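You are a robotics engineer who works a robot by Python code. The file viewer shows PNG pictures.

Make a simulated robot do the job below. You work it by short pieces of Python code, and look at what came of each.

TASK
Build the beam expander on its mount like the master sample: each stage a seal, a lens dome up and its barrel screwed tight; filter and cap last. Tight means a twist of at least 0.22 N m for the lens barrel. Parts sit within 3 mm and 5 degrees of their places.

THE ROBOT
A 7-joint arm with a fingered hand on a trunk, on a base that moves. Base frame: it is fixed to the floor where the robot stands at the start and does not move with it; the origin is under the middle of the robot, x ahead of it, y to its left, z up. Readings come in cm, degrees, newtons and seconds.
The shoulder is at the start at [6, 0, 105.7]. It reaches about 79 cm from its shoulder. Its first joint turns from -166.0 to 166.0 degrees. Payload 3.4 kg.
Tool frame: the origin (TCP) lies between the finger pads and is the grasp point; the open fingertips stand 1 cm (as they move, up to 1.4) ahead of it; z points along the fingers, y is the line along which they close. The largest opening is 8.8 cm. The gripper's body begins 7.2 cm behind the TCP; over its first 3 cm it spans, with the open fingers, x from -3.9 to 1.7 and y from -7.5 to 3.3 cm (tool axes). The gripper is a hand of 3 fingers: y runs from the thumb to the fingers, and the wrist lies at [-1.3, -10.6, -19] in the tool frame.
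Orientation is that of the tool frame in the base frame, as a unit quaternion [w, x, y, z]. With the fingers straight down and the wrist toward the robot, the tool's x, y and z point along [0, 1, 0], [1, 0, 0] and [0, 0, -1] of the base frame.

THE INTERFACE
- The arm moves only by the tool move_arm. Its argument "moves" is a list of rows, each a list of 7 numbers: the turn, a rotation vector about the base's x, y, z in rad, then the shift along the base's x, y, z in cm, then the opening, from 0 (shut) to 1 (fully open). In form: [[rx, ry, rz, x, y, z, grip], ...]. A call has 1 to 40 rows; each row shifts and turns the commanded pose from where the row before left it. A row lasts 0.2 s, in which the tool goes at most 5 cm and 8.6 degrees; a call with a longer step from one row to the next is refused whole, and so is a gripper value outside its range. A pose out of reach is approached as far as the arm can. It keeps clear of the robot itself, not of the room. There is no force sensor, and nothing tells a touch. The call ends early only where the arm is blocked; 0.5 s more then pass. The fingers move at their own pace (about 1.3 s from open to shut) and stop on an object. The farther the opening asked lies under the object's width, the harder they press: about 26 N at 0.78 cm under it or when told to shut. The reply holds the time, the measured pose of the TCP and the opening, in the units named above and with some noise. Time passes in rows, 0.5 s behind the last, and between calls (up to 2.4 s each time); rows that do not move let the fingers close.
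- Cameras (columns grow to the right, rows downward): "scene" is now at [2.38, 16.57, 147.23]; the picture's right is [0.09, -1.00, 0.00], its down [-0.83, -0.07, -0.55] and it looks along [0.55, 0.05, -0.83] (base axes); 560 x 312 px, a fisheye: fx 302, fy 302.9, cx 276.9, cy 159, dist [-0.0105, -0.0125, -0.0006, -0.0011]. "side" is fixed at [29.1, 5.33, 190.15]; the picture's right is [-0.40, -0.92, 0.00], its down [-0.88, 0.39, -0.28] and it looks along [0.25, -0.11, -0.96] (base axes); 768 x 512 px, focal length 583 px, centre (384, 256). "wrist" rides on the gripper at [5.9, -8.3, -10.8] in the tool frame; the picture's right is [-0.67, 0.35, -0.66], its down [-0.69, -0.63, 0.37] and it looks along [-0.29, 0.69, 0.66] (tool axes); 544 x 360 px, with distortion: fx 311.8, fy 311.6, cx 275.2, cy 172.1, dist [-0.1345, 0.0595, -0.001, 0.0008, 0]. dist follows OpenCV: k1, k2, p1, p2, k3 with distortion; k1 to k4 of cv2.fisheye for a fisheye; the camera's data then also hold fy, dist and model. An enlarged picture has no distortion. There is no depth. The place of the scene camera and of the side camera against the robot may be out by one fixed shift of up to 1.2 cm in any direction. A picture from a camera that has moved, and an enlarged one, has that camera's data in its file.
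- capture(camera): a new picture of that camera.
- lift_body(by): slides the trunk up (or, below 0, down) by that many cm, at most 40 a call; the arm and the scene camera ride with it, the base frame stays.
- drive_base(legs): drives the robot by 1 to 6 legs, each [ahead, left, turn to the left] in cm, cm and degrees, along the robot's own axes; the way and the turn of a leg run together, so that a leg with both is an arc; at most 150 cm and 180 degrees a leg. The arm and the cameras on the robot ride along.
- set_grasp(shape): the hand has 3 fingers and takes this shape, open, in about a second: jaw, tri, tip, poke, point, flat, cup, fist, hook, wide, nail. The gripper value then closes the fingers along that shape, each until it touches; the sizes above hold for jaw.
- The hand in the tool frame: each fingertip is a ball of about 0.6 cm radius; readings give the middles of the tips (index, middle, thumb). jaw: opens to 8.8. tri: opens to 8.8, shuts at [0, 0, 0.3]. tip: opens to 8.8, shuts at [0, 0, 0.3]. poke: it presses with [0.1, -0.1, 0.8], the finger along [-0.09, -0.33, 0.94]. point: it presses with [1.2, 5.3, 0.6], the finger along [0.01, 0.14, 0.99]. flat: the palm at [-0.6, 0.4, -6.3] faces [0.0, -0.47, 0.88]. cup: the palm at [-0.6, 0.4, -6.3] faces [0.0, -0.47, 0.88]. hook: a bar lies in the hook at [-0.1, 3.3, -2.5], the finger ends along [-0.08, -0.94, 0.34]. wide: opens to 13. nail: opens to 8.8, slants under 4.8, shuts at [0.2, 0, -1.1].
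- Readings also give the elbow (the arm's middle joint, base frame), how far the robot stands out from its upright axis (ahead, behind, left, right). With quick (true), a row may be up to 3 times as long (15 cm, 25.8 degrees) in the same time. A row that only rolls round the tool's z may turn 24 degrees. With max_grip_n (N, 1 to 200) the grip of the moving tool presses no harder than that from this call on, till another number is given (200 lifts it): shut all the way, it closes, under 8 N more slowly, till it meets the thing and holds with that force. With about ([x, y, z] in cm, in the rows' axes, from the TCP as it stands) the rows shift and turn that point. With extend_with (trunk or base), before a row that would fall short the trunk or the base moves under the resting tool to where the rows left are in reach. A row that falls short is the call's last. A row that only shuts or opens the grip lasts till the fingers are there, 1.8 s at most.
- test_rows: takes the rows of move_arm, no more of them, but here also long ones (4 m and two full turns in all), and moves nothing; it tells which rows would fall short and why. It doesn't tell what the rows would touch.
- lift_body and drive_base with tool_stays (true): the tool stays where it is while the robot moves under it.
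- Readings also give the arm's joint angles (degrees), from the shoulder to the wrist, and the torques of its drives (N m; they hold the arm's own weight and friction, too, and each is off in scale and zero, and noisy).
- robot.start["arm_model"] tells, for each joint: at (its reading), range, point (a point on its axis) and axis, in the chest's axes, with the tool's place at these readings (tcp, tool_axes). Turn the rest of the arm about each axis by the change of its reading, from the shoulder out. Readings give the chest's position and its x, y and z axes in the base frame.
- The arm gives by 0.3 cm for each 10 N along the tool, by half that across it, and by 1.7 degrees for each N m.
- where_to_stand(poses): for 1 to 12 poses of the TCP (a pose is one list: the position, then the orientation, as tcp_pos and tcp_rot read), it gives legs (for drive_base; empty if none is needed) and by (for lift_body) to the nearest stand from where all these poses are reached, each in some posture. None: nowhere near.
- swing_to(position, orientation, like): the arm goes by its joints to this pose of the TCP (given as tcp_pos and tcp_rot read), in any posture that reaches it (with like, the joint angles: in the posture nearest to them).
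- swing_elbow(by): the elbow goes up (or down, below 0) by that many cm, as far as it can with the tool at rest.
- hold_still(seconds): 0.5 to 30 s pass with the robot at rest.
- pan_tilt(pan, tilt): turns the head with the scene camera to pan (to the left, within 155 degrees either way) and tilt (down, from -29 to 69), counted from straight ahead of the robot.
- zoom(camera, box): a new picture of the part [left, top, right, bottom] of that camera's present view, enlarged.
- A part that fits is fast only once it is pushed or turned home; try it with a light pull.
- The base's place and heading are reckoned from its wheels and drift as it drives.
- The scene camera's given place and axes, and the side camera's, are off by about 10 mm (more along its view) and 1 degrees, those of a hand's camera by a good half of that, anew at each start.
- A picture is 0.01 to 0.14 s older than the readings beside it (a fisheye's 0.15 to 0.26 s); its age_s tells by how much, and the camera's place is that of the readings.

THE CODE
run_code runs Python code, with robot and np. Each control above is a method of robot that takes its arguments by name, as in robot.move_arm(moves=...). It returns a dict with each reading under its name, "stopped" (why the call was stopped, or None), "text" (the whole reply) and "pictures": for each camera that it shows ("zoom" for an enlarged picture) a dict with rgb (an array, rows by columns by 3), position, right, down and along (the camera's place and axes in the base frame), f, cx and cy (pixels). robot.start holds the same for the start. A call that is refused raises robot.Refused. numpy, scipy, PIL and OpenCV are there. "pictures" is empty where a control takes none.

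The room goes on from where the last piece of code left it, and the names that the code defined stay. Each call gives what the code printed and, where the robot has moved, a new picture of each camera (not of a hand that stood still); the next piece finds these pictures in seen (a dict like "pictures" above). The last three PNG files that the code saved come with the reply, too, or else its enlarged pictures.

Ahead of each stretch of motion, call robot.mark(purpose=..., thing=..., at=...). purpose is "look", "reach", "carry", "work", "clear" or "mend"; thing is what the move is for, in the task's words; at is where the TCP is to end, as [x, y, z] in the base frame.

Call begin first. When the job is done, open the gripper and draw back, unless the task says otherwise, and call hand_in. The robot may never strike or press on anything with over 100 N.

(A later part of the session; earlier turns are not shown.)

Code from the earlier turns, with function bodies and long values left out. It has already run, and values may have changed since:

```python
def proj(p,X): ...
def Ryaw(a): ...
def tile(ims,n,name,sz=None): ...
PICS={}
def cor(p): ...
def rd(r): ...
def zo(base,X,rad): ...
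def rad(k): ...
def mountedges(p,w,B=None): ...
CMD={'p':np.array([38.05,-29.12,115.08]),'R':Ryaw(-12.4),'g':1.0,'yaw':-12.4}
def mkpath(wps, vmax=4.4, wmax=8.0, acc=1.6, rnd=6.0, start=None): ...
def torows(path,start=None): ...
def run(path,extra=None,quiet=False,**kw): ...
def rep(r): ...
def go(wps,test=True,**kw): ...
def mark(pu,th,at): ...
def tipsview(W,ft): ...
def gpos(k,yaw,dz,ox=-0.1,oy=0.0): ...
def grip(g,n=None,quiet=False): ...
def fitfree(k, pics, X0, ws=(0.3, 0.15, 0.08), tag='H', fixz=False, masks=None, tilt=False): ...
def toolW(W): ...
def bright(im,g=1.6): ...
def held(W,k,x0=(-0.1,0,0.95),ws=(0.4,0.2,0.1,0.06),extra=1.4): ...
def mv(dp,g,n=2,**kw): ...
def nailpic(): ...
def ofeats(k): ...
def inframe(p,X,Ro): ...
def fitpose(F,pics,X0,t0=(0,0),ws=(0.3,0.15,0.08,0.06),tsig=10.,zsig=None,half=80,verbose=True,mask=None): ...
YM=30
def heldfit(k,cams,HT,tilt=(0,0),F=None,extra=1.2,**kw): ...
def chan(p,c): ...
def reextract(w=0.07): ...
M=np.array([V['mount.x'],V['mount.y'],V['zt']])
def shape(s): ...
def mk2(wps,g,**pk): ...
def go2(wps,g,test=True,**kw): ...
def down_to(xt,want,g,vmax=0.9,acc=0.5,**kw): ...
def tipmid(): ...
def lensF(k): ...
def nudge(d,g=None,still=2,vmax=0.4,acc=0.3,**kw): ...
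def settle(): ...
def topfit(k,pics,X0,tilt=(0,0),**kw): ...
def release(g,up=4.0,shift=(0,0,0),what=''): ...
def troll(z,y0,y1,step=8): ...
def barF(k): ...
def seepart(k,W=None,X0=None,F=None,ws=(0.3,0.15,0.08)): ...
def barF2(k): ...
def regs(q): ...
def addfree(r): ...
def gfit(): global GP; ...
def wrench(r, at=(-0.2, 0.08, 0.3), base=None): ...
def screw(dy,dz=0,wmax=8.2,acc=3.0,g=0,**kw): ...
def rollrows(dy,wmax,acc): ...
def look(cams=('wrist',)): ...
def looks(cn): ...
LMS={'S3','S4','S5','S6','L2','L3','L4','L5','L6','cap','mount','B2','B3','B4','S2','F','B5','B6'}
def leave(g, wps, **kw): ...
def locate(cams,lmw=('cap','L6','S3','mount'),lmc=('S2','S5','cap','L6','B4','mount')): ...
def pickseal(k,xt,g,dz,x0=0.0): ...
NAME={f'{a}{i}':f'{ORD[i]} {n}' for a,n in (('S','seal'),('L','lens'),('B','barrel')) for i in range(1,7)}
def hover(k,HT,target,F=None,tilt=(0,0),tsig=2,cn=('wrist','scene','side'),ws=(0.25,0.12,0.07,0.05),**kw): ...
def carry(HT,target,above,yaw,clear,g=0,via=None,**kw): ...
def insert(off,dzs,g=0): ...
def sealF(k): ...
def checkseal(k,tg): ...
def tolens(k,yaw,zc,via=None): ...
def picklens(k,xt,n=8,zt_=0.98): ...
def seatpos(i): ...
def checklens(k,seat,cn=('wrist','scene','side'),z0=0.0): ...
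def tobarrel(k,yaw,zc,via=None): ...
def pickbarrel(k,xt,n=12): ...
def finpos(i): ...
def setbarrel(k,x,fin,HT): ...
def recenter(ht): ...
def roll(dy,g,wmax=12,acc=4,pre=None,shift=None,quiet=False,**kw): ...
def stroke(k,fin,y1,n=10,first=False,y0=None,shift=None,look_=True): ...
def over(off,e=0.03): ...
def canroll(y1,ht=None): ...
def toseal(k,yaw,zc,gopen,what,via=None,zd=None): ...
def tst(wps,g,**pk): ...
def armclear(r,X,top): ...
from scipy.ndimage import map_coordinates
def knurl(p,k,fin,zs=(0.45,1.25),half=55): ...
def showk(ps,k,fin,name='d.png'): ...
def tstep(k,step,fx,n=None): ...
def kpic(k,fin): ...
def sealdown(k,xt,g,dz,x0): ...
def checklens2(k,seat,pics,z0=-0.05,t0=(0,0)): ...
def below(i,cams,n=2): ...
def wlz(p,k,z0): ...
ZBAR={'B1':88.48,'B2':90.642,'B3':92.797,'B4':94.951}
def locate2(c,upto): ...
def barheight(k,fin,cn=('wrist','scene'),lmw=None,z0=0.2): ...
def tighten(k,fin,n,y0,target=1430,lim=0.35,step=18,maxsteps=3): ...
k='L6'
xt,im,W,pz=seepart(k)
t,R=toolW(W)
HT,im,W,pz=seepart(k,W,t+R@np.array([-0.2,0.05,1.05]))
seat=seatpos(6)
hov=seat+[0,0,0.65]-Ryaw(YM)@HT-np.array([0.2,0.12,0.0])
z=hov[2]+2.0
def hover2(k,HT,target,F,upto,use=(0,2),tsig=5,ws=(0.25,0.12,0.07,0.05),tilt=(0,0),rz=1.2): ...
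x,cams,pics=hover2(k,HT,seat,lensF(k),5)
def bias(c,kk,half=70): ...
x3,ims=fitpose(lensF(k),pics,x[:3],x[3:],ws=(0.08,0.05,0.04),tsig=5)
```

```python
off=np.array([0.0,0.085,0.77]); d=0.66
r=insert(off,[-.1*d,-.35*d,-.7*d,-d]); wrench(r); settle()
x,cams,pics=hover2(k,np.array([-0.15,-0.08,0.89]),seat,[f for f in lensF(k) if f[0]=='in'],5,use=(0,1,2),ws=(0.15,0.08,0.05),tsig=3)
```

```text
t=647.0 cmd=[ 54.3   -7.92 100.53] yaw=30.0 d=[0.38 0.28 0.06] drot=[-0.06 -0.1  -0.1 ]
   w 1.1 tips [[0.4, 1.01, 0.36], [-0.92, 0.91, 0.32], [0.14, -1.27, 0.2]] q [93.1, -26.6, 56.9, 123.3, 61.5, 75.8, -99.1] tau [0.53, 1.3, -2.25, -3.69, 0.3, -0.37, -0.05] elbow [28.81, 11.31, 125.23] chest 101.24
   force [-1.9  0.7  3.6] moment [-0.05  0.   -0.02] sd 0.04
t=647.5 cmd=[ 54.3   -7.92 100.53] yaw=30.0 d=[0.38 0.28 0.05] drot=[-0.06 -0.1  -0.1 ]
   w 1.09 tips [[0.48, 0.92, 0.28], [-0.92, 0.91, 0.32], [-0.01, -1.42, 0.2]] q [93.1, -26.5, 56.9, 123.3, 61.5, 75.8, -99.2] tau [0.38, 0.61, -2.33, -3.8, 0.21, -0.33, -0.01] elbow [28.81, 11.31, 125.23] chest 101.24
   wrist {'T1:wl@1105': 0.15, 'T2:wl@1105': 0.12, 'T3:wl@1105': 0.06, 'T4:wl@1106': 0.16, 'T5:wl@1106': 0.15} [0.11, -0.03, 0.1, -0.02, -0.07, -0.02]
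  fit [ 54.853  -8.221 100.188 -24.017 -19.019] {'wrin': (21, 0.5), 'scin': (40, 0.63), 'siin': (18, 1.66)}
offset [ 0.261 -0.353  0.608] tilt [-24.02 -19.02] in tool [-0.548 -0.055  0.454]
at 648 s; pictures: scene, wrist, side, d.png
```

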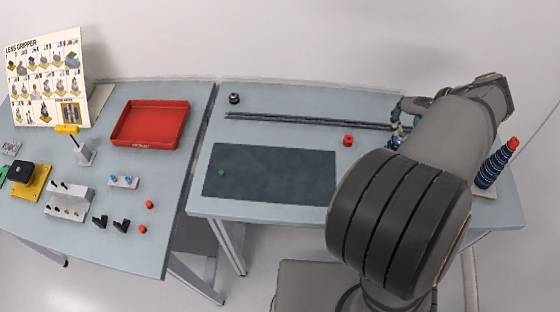

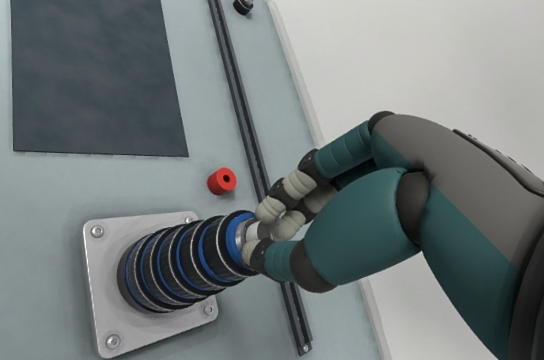

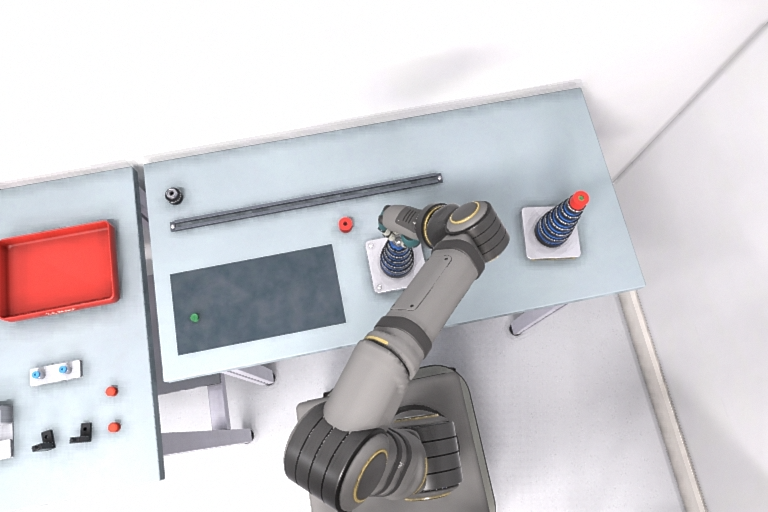

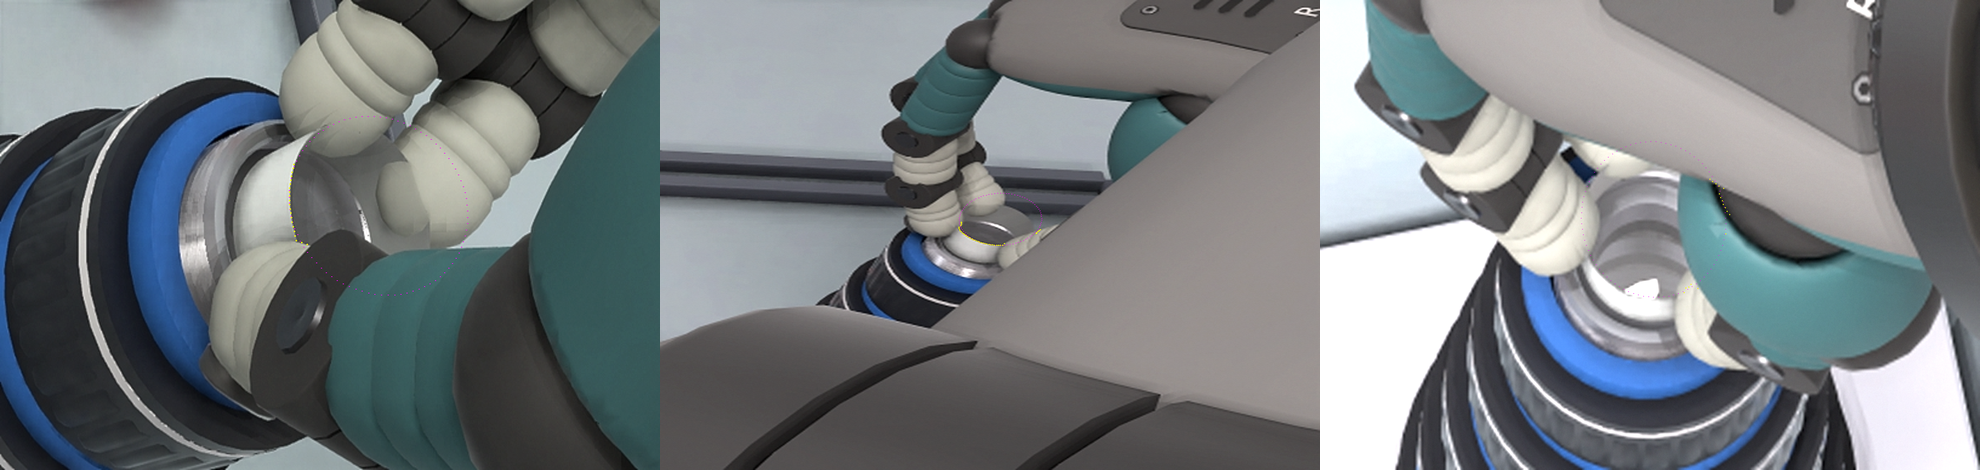

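```python
t,R=toolW(cams[0]); X0=t+R@np.array([-0.15,-0.075,0.89]); print((X0-seat).round(3))
for use in ((0,2),(0,1,2)):
    x3,ims=fitpose(lensF(k),[pics[i] for i in use],X0,(-1,-1),ws=(0.07,0.05,0.04),tsig=1.5,half=55); print((x3[:3]-seat).round(3),x3[3:].round(1),(R.T@(x3[:3]-t)).round(3))
tile([bright(i,1.2) for i in ims],3,'d.png',(660,470))
```

```text
[ 0.047 -0.019  0.172]
  fit [54.63  -7.914 99.776 -1.36  -2.432] {'wron': (28, 0.39), 'wrin': (31, 0.19), 'sion': (43, 0.14), 'siin': (42, 0.35)}
[ 0.038 -0.046  0.196] [-1.4 -2.4] [-0.169 -0.096  0.865]
  fit [54.637 -7.916 99.759 -1.665 -2.121] {'wron': (28, 0.18), 'wrin': (31, 0.46), 'scon': (54, 0.23), 'scin': (43, 0.68), 'sion': (43, 0.16), 'siin': (42, 0.47)}
[ 0.046 -0.048  0.179] [-1.7 -2.1] [-0.175 -0.09   0.883]
at 648 s; pictures: d.png
```

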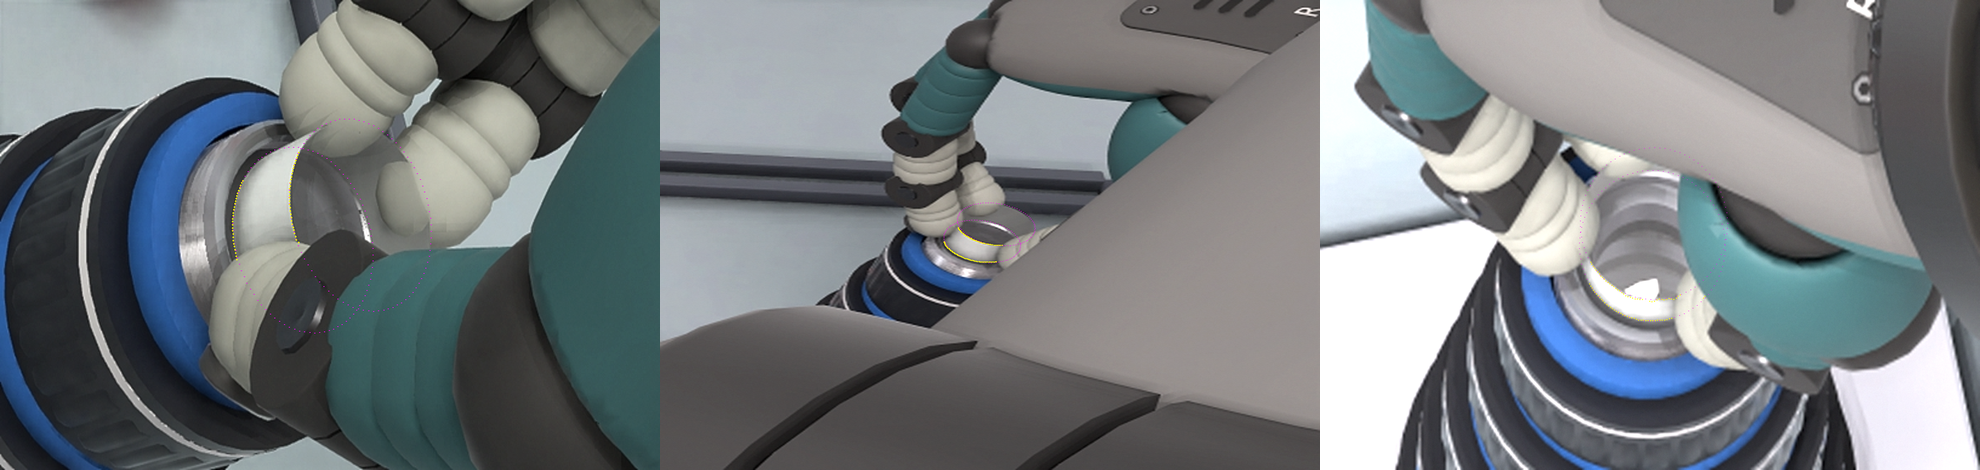

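```python
r=nudge([-0.06,0.06,-0.02],still=1); wrench(r)
x,cams,pics=hover2(k,np.array([-0.17,-0.09,0.88]),seat,lensF(k),5,use=(0,1,2),ws=(0.07,0.05,0.04),tsig=1.5)
```

```text
t=648.2 cmd=[ 54.24  -7.86 100.51] yaw=30.0 d=[0.4  0.22 0.07] drot=[-0.11 -0.2  -0.1 ]
   w 1.09 tips [[0.48, 0.92, 0.28], [-0.92, 0.91, 0.32], [0.03, -1.27, 0.11]] q [92.9, -26.7, 56.7, 123.4, 61.5, 75.9, -99.3] tau [0.23, 0.61, -2.4, -3.48, -0.02, -0.12, 0.0] elbow [28.81, 11.31, 125.23] chest 101.24
   force [-0.4 -0.8  2.9] moment [ 0.02 -0.01 -0.  ] sd 0.04
   wrist {'T1:wl@1113': 0.14, 'T2:wl@1113': 0.12, 'T3:wl@1113': 0.06, 'T4:wl@1114': 0.13, 'T5:wl@1114': 0.16} [0.11, -0.03, 0.1, -0.01, -0.07, -0.02]
  fit [54.606 -7.931 99.778 -1.524 -2.257] {'wron': (29, 0.25), 'wrin': (29, 0.14), 'scon': (40, 0.57), 'scin': (44, 0.62), 'sion': (35, 0.16), 'siin': (36, 0.48)}
offset [ 0.014 -0.063  0.198] tilt [-1.52 -2.26] in tool [-0.186 -0.092  0.862]
at 648 s; pictures: scene, wrist, side, d.png
```

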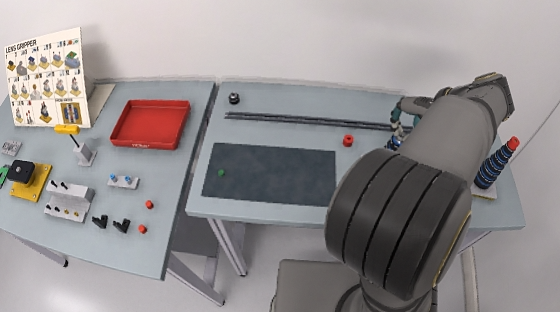

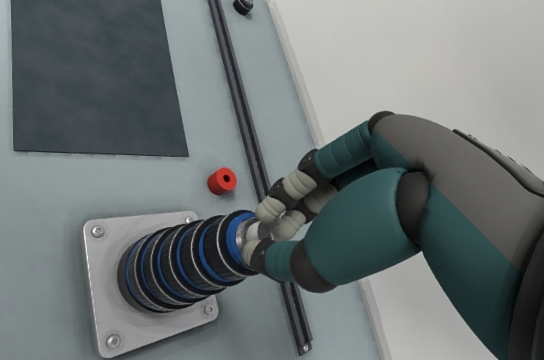

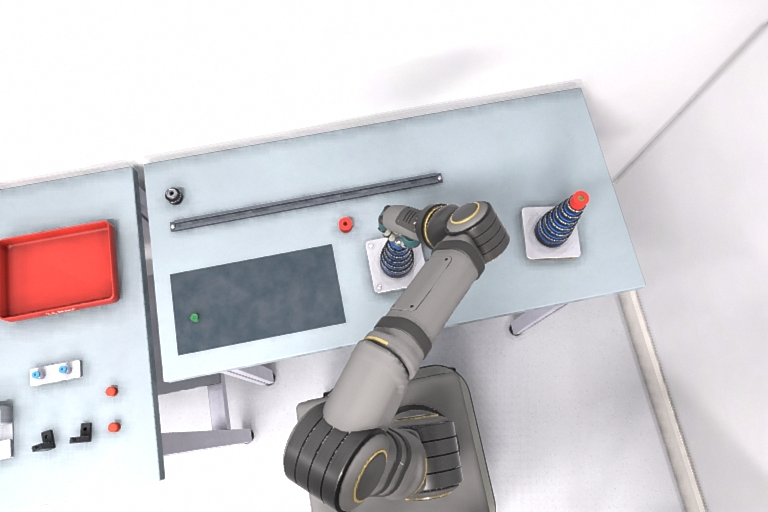

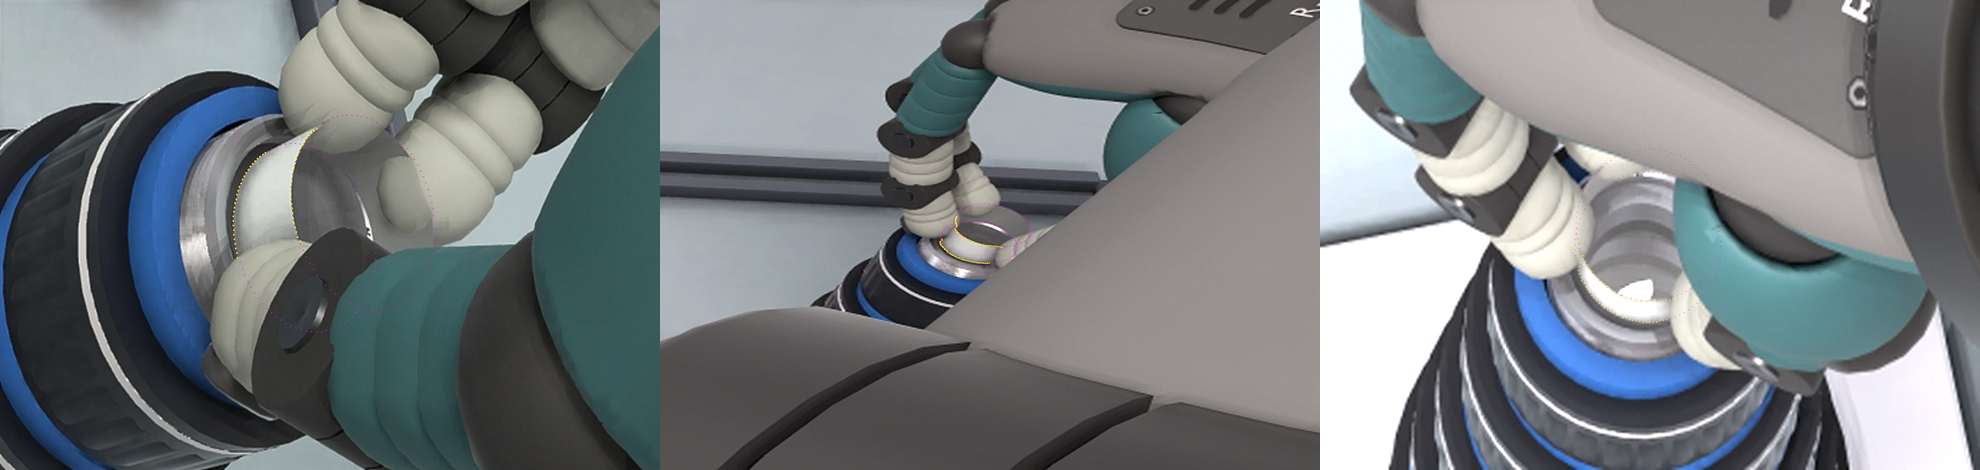

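```python
r=nudge([0.0,0.11,0.02],still=1); wrench(r)
x,cams,pics=hover2(k,np.array([-0.18,-0.09,0.88]),seat,lensF(k),5,use=(0,2),ws=(0.07,0.05,0.04),tsig=1.5)
```

```text
t=648.9 cmd=[ 54.24  -7.75 100.53] yaw=30.0 d=[0.39 0.14 0.04] drot=[-0.11 -0.2  -0.1 ]
   w 1.09 tips [[0.48, 0.92, 0.28], [-0.92, 0.91, 0.32], [0.03, -1.27, 0.11]] q [92.7, -26.9, 56.5, 123.6, 61.7, 75.9, -99.3] tau [0.01, 0.51, -2.05, -3.26, 0.05, 0.2, 0.05] elbow [29.11, 11.38, 125.39] chest 101.24
   force [ 1.  -0.4  2.8] moment [ 0.01 -0.01  0.  ] sd 0.04
   wrist {'T1:wl@1121': 0.14, 'T2:wl@1121': 0.1, 'T3:wl@1121': 0.06, 'T4:wl@1122': 0.14, 'T5:wl@1122': 0.14} [0.04, -0.05, 0.04, -0.01, -0.01, -0.03]
  fit [54.603 -7.923 99.769 -2.035 -2.639] {'wron': (29, 0.28), 'wrin': (29, 0.18), 'sion': (36, 0.22), 'siin': (35, 0.8)}
offset [ 0.011 -0.055  0.189] tilt [-2.04 -2.64] in tool [-0.209 -0.092  0.863]
at 649 s; pictures: scene, wrist, side, d.png
```

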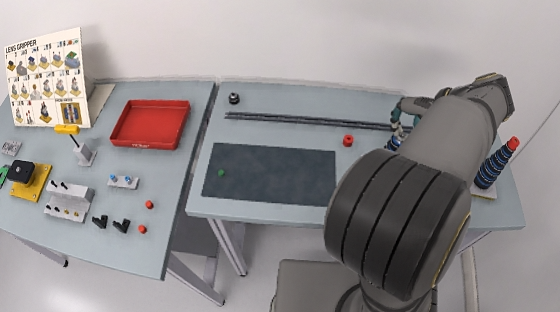

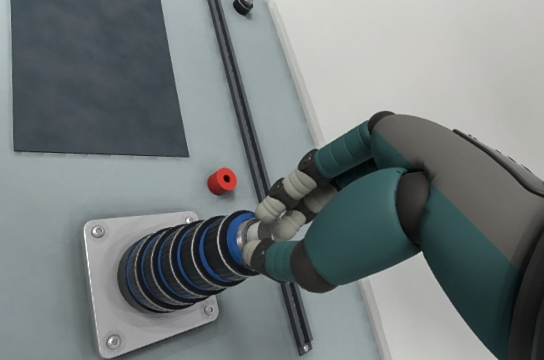

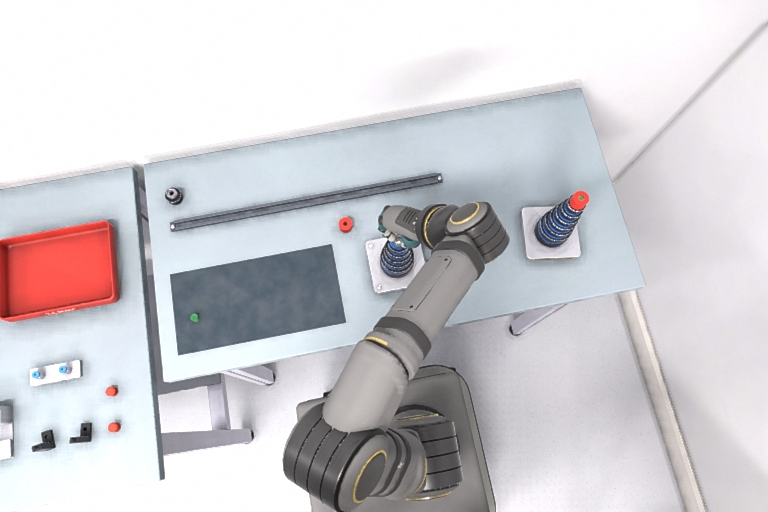

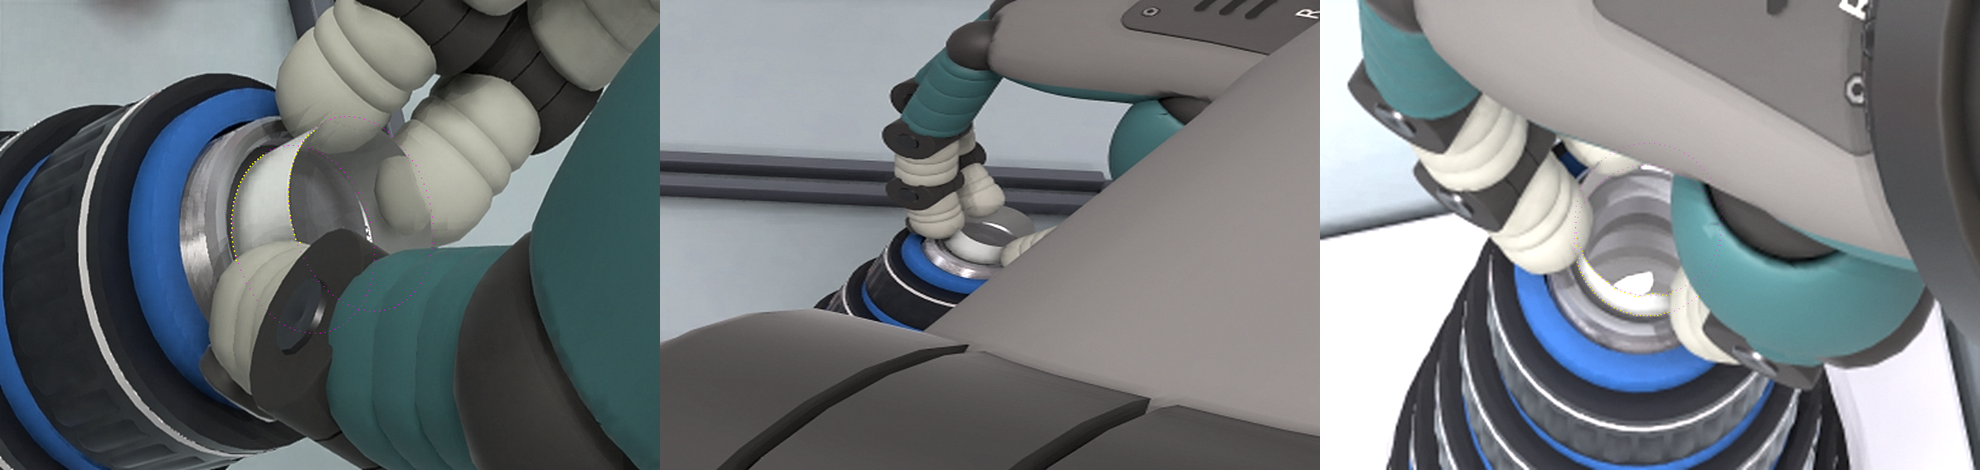

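```python
release((2*rad(k)+1.9)/8.8,3.5,(0,0.03,0.04),NAME[k])
cams=looks(('wrist','scene','side')); locate2(cams[0],5)
pics=[zo(c,seat+[0,0,0.5],rad(k)+0.9) for c in cams]
x1,ims=checklens2(k,seat,pics[:1]); tile([bright(ims[0],1.2)]+[bright(p['rgb'],1.2) for p in pics[1:]],3,'d.png',(660,470))
```

```text
t=651.8 cmd=[ 54.24  -7.72 104.07] yaw=30.0 d=[0.33 0.09 0.01] drot=[-0.06 -0.1  -0.1 ]
   w 3.4 tips [[0.42, 2.38, 0.36], [-0.94, 2.37, 0.4], [-0.1, -2.4, 0.24]] q [92.2, -28.4, 53.2, 118.4, 60.3, 81.7, -95.2] tau [0.53, 1.15, -2.33, -4.68, 0.34, -0.03, 0.07] elbow [28.62, 11.92, 124.97] chest 101.19
   wrist {'T1:wl@1129': 0.21, 'T2:wl@1129': 0.1, 'T3:wl@1129': 0.07, 'T4:wl@1130': 0.17, 'T5:wl@1130': 0.11} [-0.03, -0.04, -0.06, 0.04, -0.07, -0.03]
  fit [ 5.4585e+01 -7.8540e+00  9.9500e+01 -6.0000e-02  2.1000e-02] {'wrin': (60, 0.06), 'wrof': (60, 0.06)}
offset [-0.007  0.014 -0.08 ] tilt [-0.1  0. ]
at 652 s; pictures: scene, wrist, side, d.png
```

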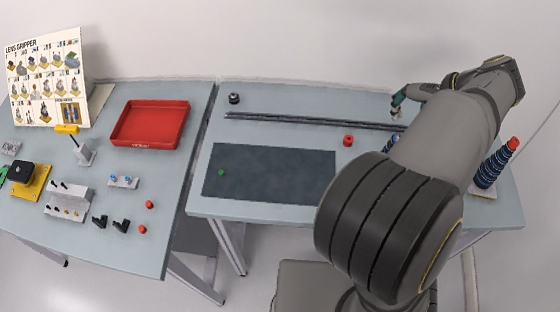

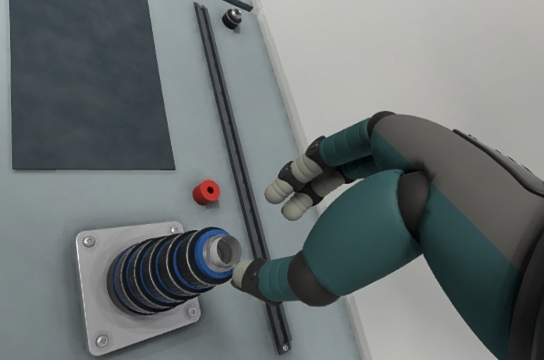

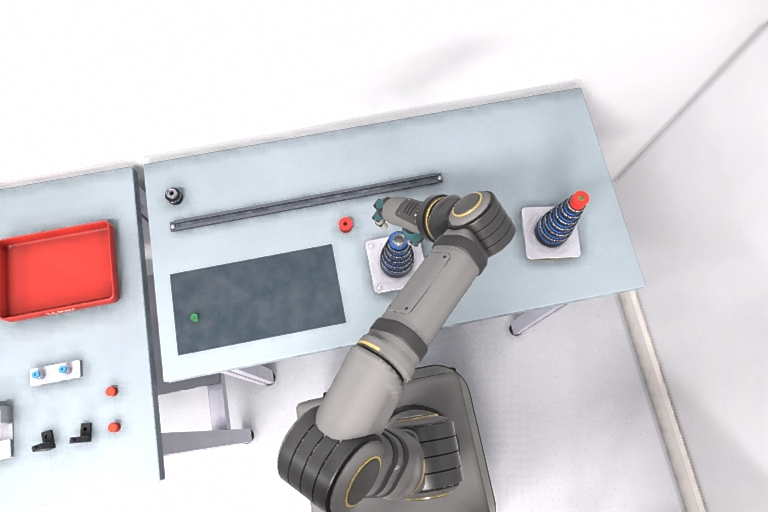

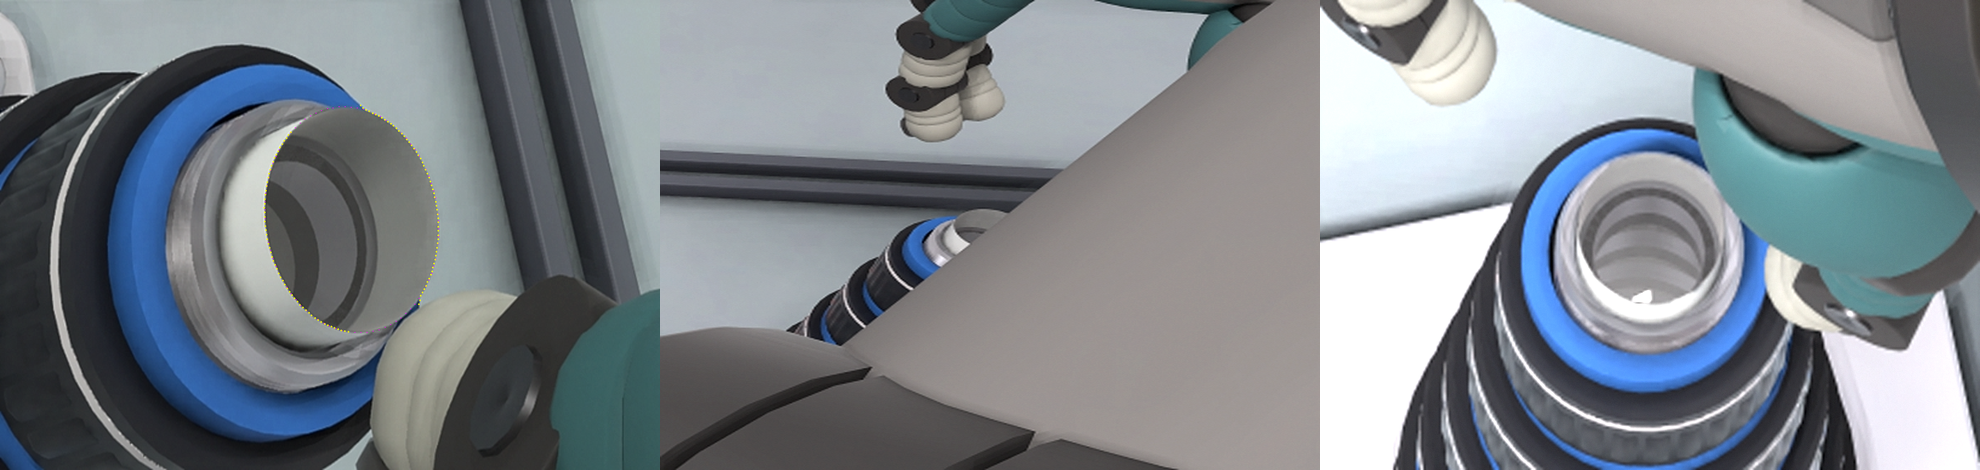

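```python
k='B6'; fin=finpos(6); g=(2*rad(k)+1.4)/8.8
def longrows(wps,g):
    p=CMD['p'].copy(); y=CMD['yaw']; rows=[]
    for q,yy in wps:
        n=int(abs(yy-y)//90)+1
        for i in range(n): rows.append([0,0,float(np.radians((yy-y)/n))]+[float(a) for a in (np.array(q)-p)/n]+[float(g)])
        p=np.array(q,float); y=yy
    return rows
for yaw in (20,30):
  gb=gpos(k,yaw,1.3,ox=-0.15)-np.array([0.25,0.15,0])
  for yb in (128,110,90,60):
    hov=fin+[0,0,1.75+1.35]; z=hov[2]+2
    wps=[((64,3,104),30),((gb[0],gb[1],97),yaw),(gb,yaw),(gb+[-3,-2,12],yaw+4),((68,6,z),yaw+(yb-yaw)*0.4),((hov[0],hov[1],z),yb),(hov-[0,0,1.5],yb),(hov-[0,0,1.5],-180)]
    print(yaw,yb,robot.test_rows(moves=longrows(wps,g))['text'].split('\n')[0][:250])
```

```text
20 128 every row is in reach
20 110 every row is in reach
20 90 every row is in reach
20 60 every row is in reach
30 128 every row is in reach
30 110 every row is in reach
30 90 every row is in reach
30 60 every row is in reach
at 652 s; pictures: scene, wrist, side
```

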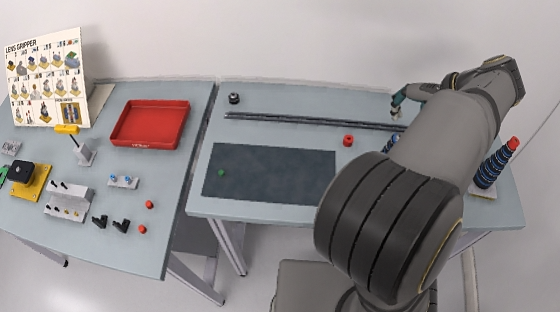

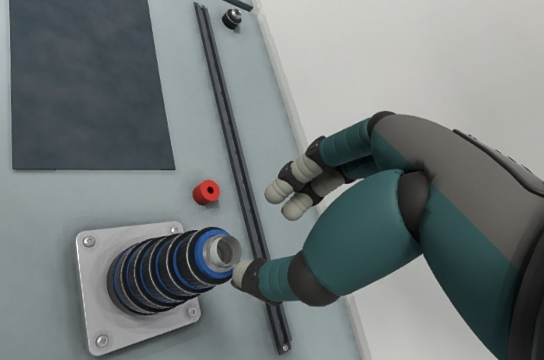

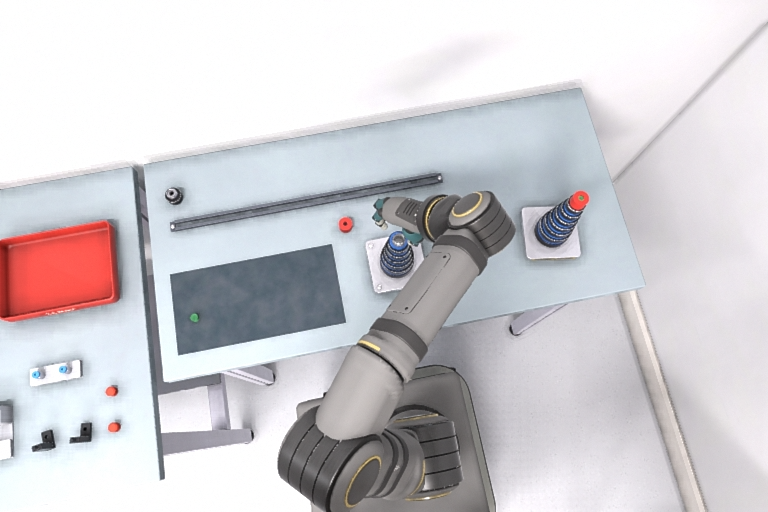

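```python
yaw=22
gb=gpos(k,yaw,1.3,ox=-0.15)-np.array([0.25,0.15,0]); mark('reach',NAME[k],gb)
r=go2([((64,3,104),28),((gb[0],gb[1],96),yaw),(gb+[0,0,3.0],yaw)],g,rnd=3.5); addfree(r)
xt,im,W,pz=seepart(k); tile([bright(im)],1,'d.png',(816,537)); print(armclear(r,M,100.5)[1])
```

```text
t=656.0 cmd=[82.6  25.36 89.41] yaw=22.0 d=[0.21 0.09 0.03] drot=[-0.29 -0.22 -0.14]
   w 4.18 tips [[0.48, 2.74, 0.34], [-0.88, 2.71, 0.37], [-0.05, -2.86, 0.3]] q [118.2, -70.6, 107.8, 56.8, 82.7, 53.6, -32.2] tau [-0.13, 13.02, -4.98, -2.05, 0.24, -0.41, 0.03] elbow [42.07, 19.49, 108.74] chest 101.23
  fit [ 8.3013e+01  2.5287e+01  8.5019e+01 -2.0000e-03 -0.0000e+00] {'wron': (56, 0.08), 'wrwl': (48, 0.15), 'wrtop': (19, 0.09)}
B6 seen-model [ 0.11 -0.08 -0.09] in tool [-0.215  0.023  4.436]
[32.7, 30.9, 29.5, 30.6, 30.8, 35.0, 37.7]
at 656 s; pictures: scene, wrist, side, d.png
```

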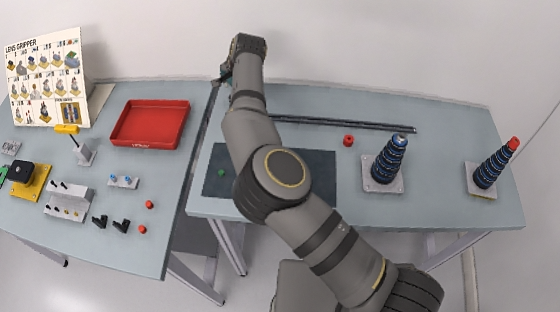

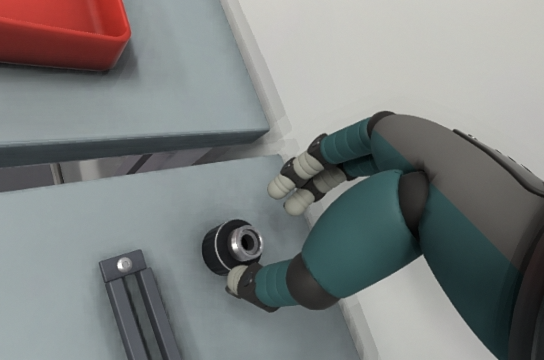

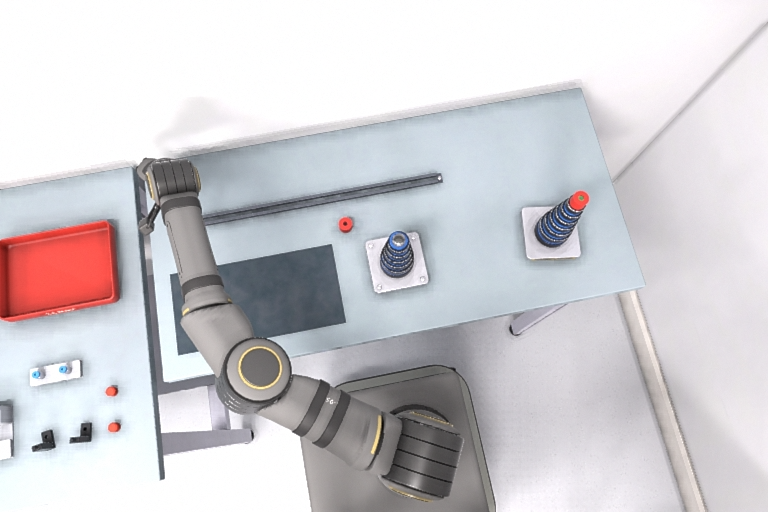

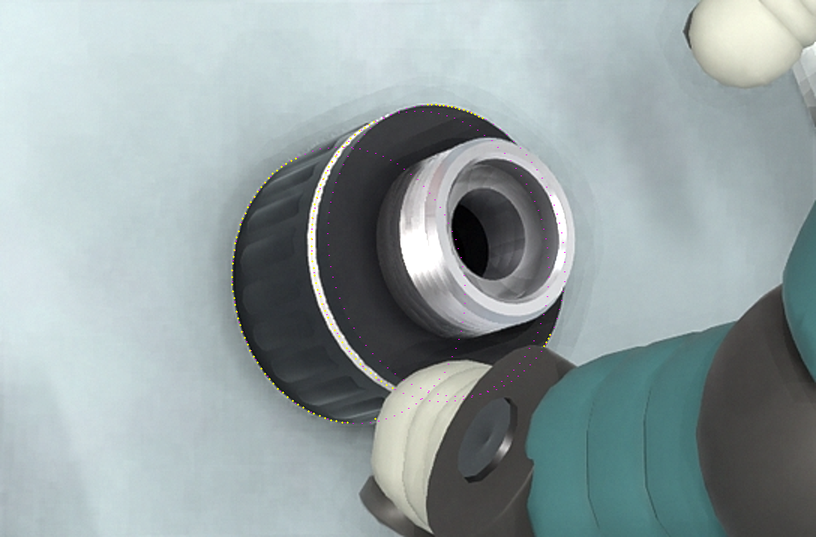

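```python
HT=pickbarrel(k,xt+0.5*np.array([0.035,-0.05,-0.09]),n=10)
mark('carry',NAME[k],fin+[0,0,1.6]); yb=122
hov=fin+[0,0,1.8]-Ryaw(yb)@HT-np.array([0.25,0.1,-0.03]); z=hov[2]+2.0
wps=[((CMD['p'][0]-3,CMD['p'][1]-2,z-6),CMD['yaw']+4),((68,8,z),CMD['yaw']+42),((hov[0],hov[1],z),yb),(hov,yb)]
r=go2(wps,0,vmax=4.0,acc=1.3,rnd=3); settle()
x,cams,pics=hover2(k,HT,fin,barF(k),5,use=(0,),tsig=1.0)
```

```text
t=657.4 cmd=[82.61 25.33 86.32] yaw=22.0 d=[0.27 0.11 0.  ] drot=[-0.35 -0.32  0.02]
   w 4.18 tips [[0.48, 2.74, 0.34], [-0.88, 2.71, 0.37], [-0.05, -2.86, 0.3]] q [117.9, -72.7, 110.0, 58.8, 84.8, 50.4, -34.8] tau [0.39, 12.08, -4.81, -1.99, 0.34, -0.47, 0.01] elbow [42.2, 19.7, 108.02] chest 101.23
t=658.8 cmd=[82.61 25.33 86.32] yaw=22.0 d=[ 0.18  0.18 -0.07] drot=[-0.29 -0.22 -0.08]
   w 2.18 tips [[0.59, 1.56, 0.26], [-0.98, 1.69, 0.24], [0.03, -1.92, 0.25]] q [117.9, -72.7, 110.0, 58.8, 84.8, 50.3, -34.9] tau [0.21, 12.71, -5.05, -2.25, 0.26, -0.42, 0.03] elbow [42.2, 19.7, 108.02] chest 101.23
  fit [8.2944e+01 2.5171e+01 8.5135e+01 5.0000e-03 1.0000e-03] {'wron': (37, 0.15), 'wrwl': (36, 0.43), 'wrtop': (14, 0.07)}
B6 seen-model [0.03 0.02 0.1 ] in tool [-0.167 -0.071  1.204]
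t=663.7 cmd=[ 54.16  -8.   102.34] yaw=122.0 d=[ 0.16  0.23 -0.09] drot=[ 0.14 -0.08 -0.31]
   w 2.11 tips [[0.56, 1.52, 0.43], [-0.92, 1.6, 0.32], [0.15, -1.8, 0.2]] q [154.8, -23.9, 129.0, 86.2, 31.1, 113.9, -159.8] tau [-0.28, 7.74, -2.08, -3.95, 0.08, 0.36, 0.1] elbow [36.35, 2.7, 123.98] chest 101.32
t=664.2 cmd=[ 54.16  -8.   102.34] yaw=122.0 d=[ 0.15  0.24 -0.09] drot=[ 0.14 -0.08 -0.31]
   w 2.11 tips [[0.56, 1.52, 0.43], [-0.92, 1.6, 0.32], [0.15, -1.8, 0.2]] q [154.8, -23.9, 129.0, 86.2, 31.1, 113.9, -159.8] tau [0.05, 7.34, -2.18, -4.18, 0.12, 0.43, 0.04] elbow [36.35, 2.7, 123.98] chest 101.32
   wrist {'T1:wl@1141': 0.15, 'T2:wl@1141': 0.1, 'T3:wl@1141': 0.06, 'T4:wl@1142': 0.12, 'T5:wl@1142': 0.11} [-0.01, 0.03, 0.03, 0.03, 0.02, 0.01]
  fit [ 5.46600e+01 -7.87800e+00  1.01226e+02  8.70000e-02 -2.29800e+00] {'wron': (38, 0.27), 'wrwl': (33, 0.11), 'wrtop': (15, 0.13)}
offset [ 0.069 -0.01   1.921] tilt [ 0.09 -2.3 ] in tool [-0.232 -0.103  1.194]
at 664 s; pictures: scene, wrist, side, d.png
```

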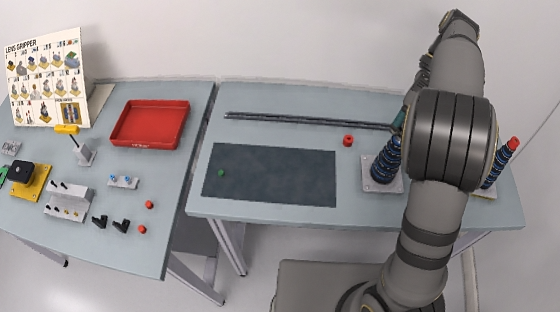

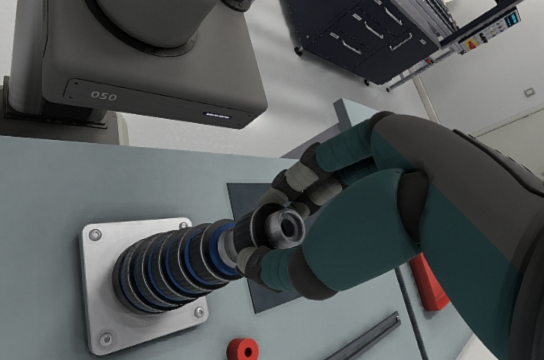

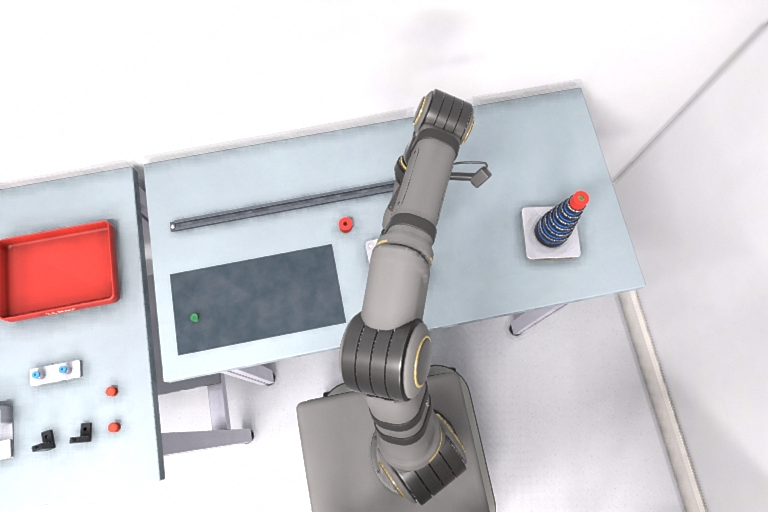

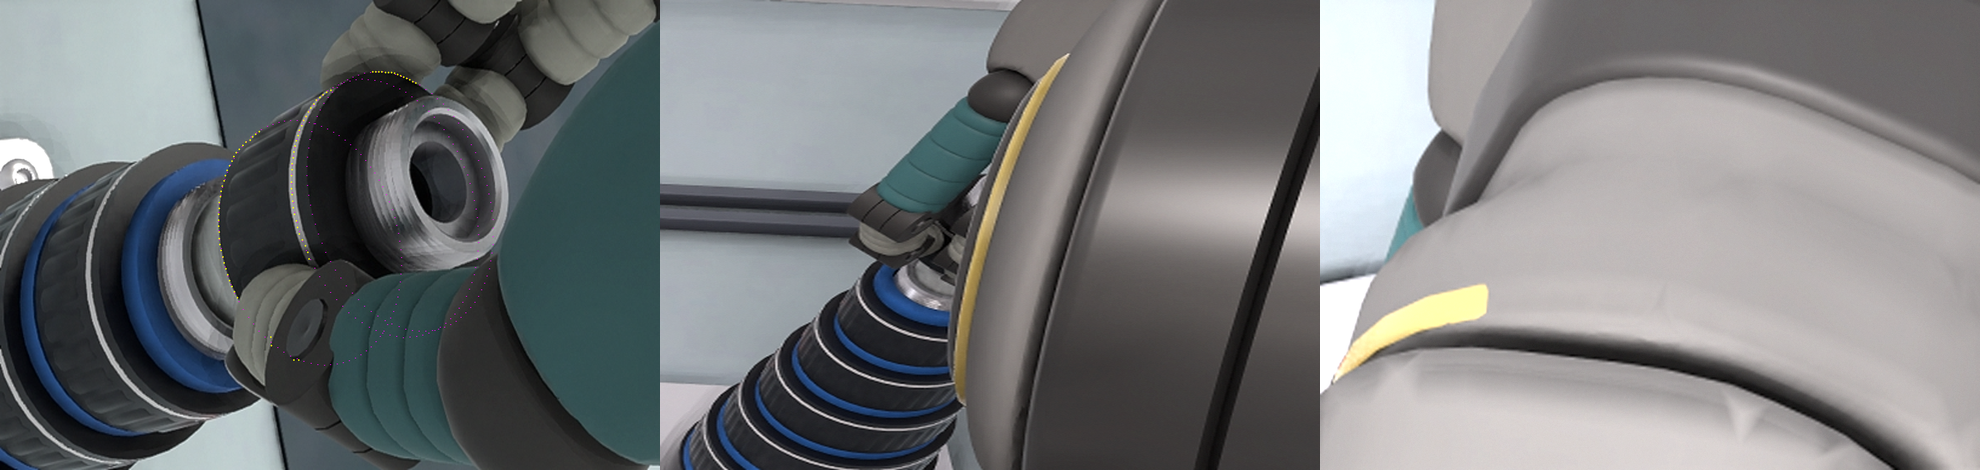

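```python
ids=[i for i in range(len(PICS)-30,len(PICS)) if PICS[i]['cam']=='wrist']; print([(i,PICS[i]['grp'],round(PICS[i]['f'])) for i in ids])
pn=pics[0]; pp=[PICS[i] for i in ids if PICS[i]['grp']!=pn['grp']][-1]; print(pp['id'],pn['id'])
def warp_to(p,ref):
    # same camera on the same hand: map by viewing direction in the camera frame
    H,Wd=ref['rgb'].shape[:2]; u,v=np.meshgrid(np.arange(Wd)+.5,np.arange(H)+.5)
    def A(q): return np.array([q['right'],q['down'],q['along']]).T
    return None
Wp=[PICS[i] for i in ids if PICS[i]['grp']==pp['grp']][0]; Wn=cams[0]
def toolview(Wfull,pz,X,n=600,half=2.4):
    t,R=toolW(Wfull); c=np.array([5.9,-8.3,-10.8]); v=X-c; v/=np.linalg.norm(v); e1=np.cross(v,[0,0,1.]); e1/=np.linalg.norm(e1); e2=np.cross(v,e1)
    a=np.linspace(-half,half,n); P=X+a[None,:,None]*e1-a[:,None,None]*e2
    u=proj(cor(pz),(t+P.reshape(-1,3)@R.T)); im=np.stack([map_coordinates(pz['rgb'][...,j].astype(float),[u[:,1]-.5,u[:,0]-.5],order=1) for j in range(3)],-1).reshape(n,n,3); return im.astype('uint8')
a=toolview(Wp,pp,np.array([-0.2,-0.08,0.0])); b=toolview(Wn,pn,np.array([-0.2,-0.08,0.0]))
ga,gb_=bright(a,1.3),bright(b,1.3); ga,gb_=np.array(ga),np.array(gb_)
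mix=np.stack([ga.mean(2),gb_.mean(2),gb_.mean(2)],-1).astype('uint8')
tile([ga,gb_,mix],3,'d.png')
```

```text
[(1118, 'w140', 312), (1121, 'w140', 610), (1122, 'w140', 922), (1123, 'w140', 1327), (1126, 'w141', 312), (1129, 'w141', 675), (1130, 'w141', 1019), (1131, 'w141', 1753), (1134, 'w142', 312), (1135, 'w142', 1128), (1136, 'w143', 312), (1137, 'w143', 1005), (1138, 'w144', 312), (1141, 'w144', 641), (1142, 'w144', 973), (1143, 'w144', 1022)]
1137 1143
at 664 s; pictures: d.png
```

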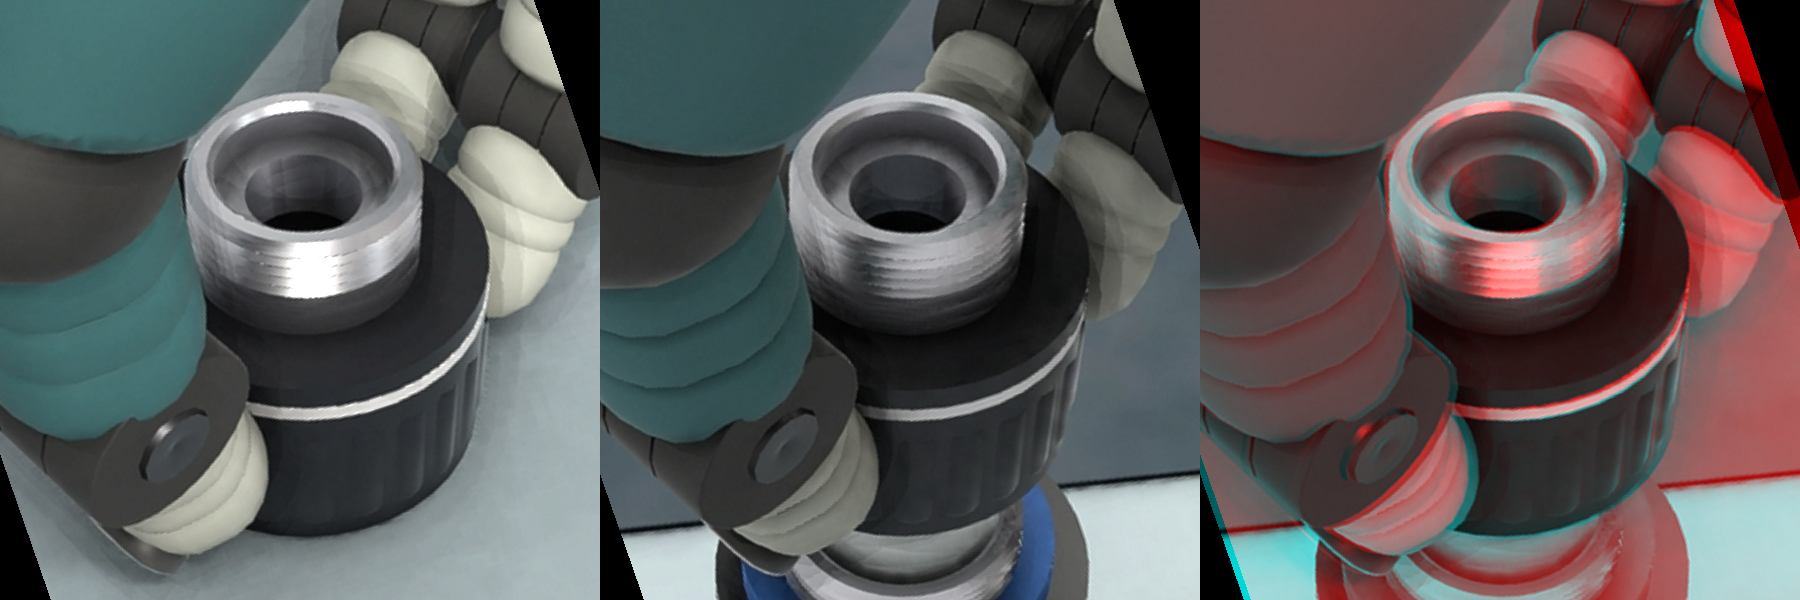

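```python
t,R=toolW(cams[0])
xs=[]
for ts in (0.05,0.3):
    x,ims=fitpose(barF(k),[pics[0]],t+R@HT,(0,0),ws=(0.15,0.08,0.05),tsig=ts); print((x[:3]-fin).round(3),x[3:].round(2),(R.T@(x[:3]-t)).round(3)); xs.append(x)
x=(xs[0]+xs[1])/2; HT=R.T@(x[:3]-t)
assert np.linalg.norm(x[:2]-fin[:2])<0.25
off=x[:3]-fin; d=off[2]-0.12
r=insert(off,[-0.07*d,-0.25*d,-0.5*d,-0.72*d,-0.88*d,-d]); wrench(r); settle()
x,cams,pics=hover2(k,HT-[0,0,0.05],fin,barF2(k),5,use=(0,),tsig=0.3,ws=(0.2,0.1,0.05))
print(wlz(pics[0],k,fin[2]+0.33)[0]-fin[2])
```

```text
fit [ 5.45860e+01 -7.72700e+00  1.01032e+02  6.00000e-03 -4.00000e-03] {'wron': (25, 0.5), 'wrwl': (33, 0.25), 'wrtop': (15, 0.08)}
[-0.005  0.141  1.727] [ 0.01 -0.  ] [-0.248  0.065  1.388]
  fit [ 5.46570e+01 -7.86900e+00  1.01214e+02  4.50000e-02 -2.18200e+00] {'wron': (38, 0.22), 'wrwl': (33, 0.1), 'wrtop': (15, 0.13)}
[ 0.065 -0.002  1.909] [ 0.05 -2.18] [-0.233 -0.094  1.206]
t=665.8 cmd=[ 54.13  -8.07 100.64] yaw=122.0 d=[0.13 0.17 0.12] drot=[ 0.22  0.06 -0.31]
   w 2.12 tips [[0.44, 1.51, 0.33], [-0.92, 1.6, 0.32], [0.15, -1.8, 0.2]] q [152.8, -25.8, 126.2, 88.4, 32.2, 112.1, -162.2] tau [0.03, 6.67, -2.46, -3.27, -0.04, -0.07, -0.04] elbow [36.65, 3.1, 123.71] chest 101.32
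   force [ 0.3 -0.9  3.9] moment [-0.03 -0.02 -0.05] sd 0.04
t=666.3 cmd=[ 54.13  -8.07 100.64] yaw=122.0 d=[0.12 0.16 0.12] drot=[ 0.22  0.06 -0.31]
   w 2.12 tips [[0.44, 1.51, 0.33], [-0.92, 1.6, 0.32], [0.15, -1.8, 0.2]] q [152.8, -25.8, 126.2, 88.4, 32.2, 112.1, -162.2] tau [0.41, 6.48, -2.14, -3.58, -0.07, -0.02, 0.03] elbow [36.88, 3.16, 123.88] chest 101.32
   wrist {'T1:wl@1149': 0.14, 'T2:wl@1149': 0.11, 'T3:wl@1149': 0.08, 'T4:wl@1150': 0.1, 'T5:wl@1150': 0.11} [-0.03, 0.07, 0.07, 0.05, 0.02, 0.03]
  fit [ 5.4597e+01 -7.9610e+00  9.9732e+01 -3.0000e-03  6.0000e-03] {'wrwl': (34, 0.15), 'wrtop': (15, 0.32)}
offset [ 0.005 -0.093  0.427] tilt [-0.    0.01] in tool [-0.187 -0.143  1.092]
0.3240853818325604
at 666 s; pictures: scene, wrist, side, d.png
```

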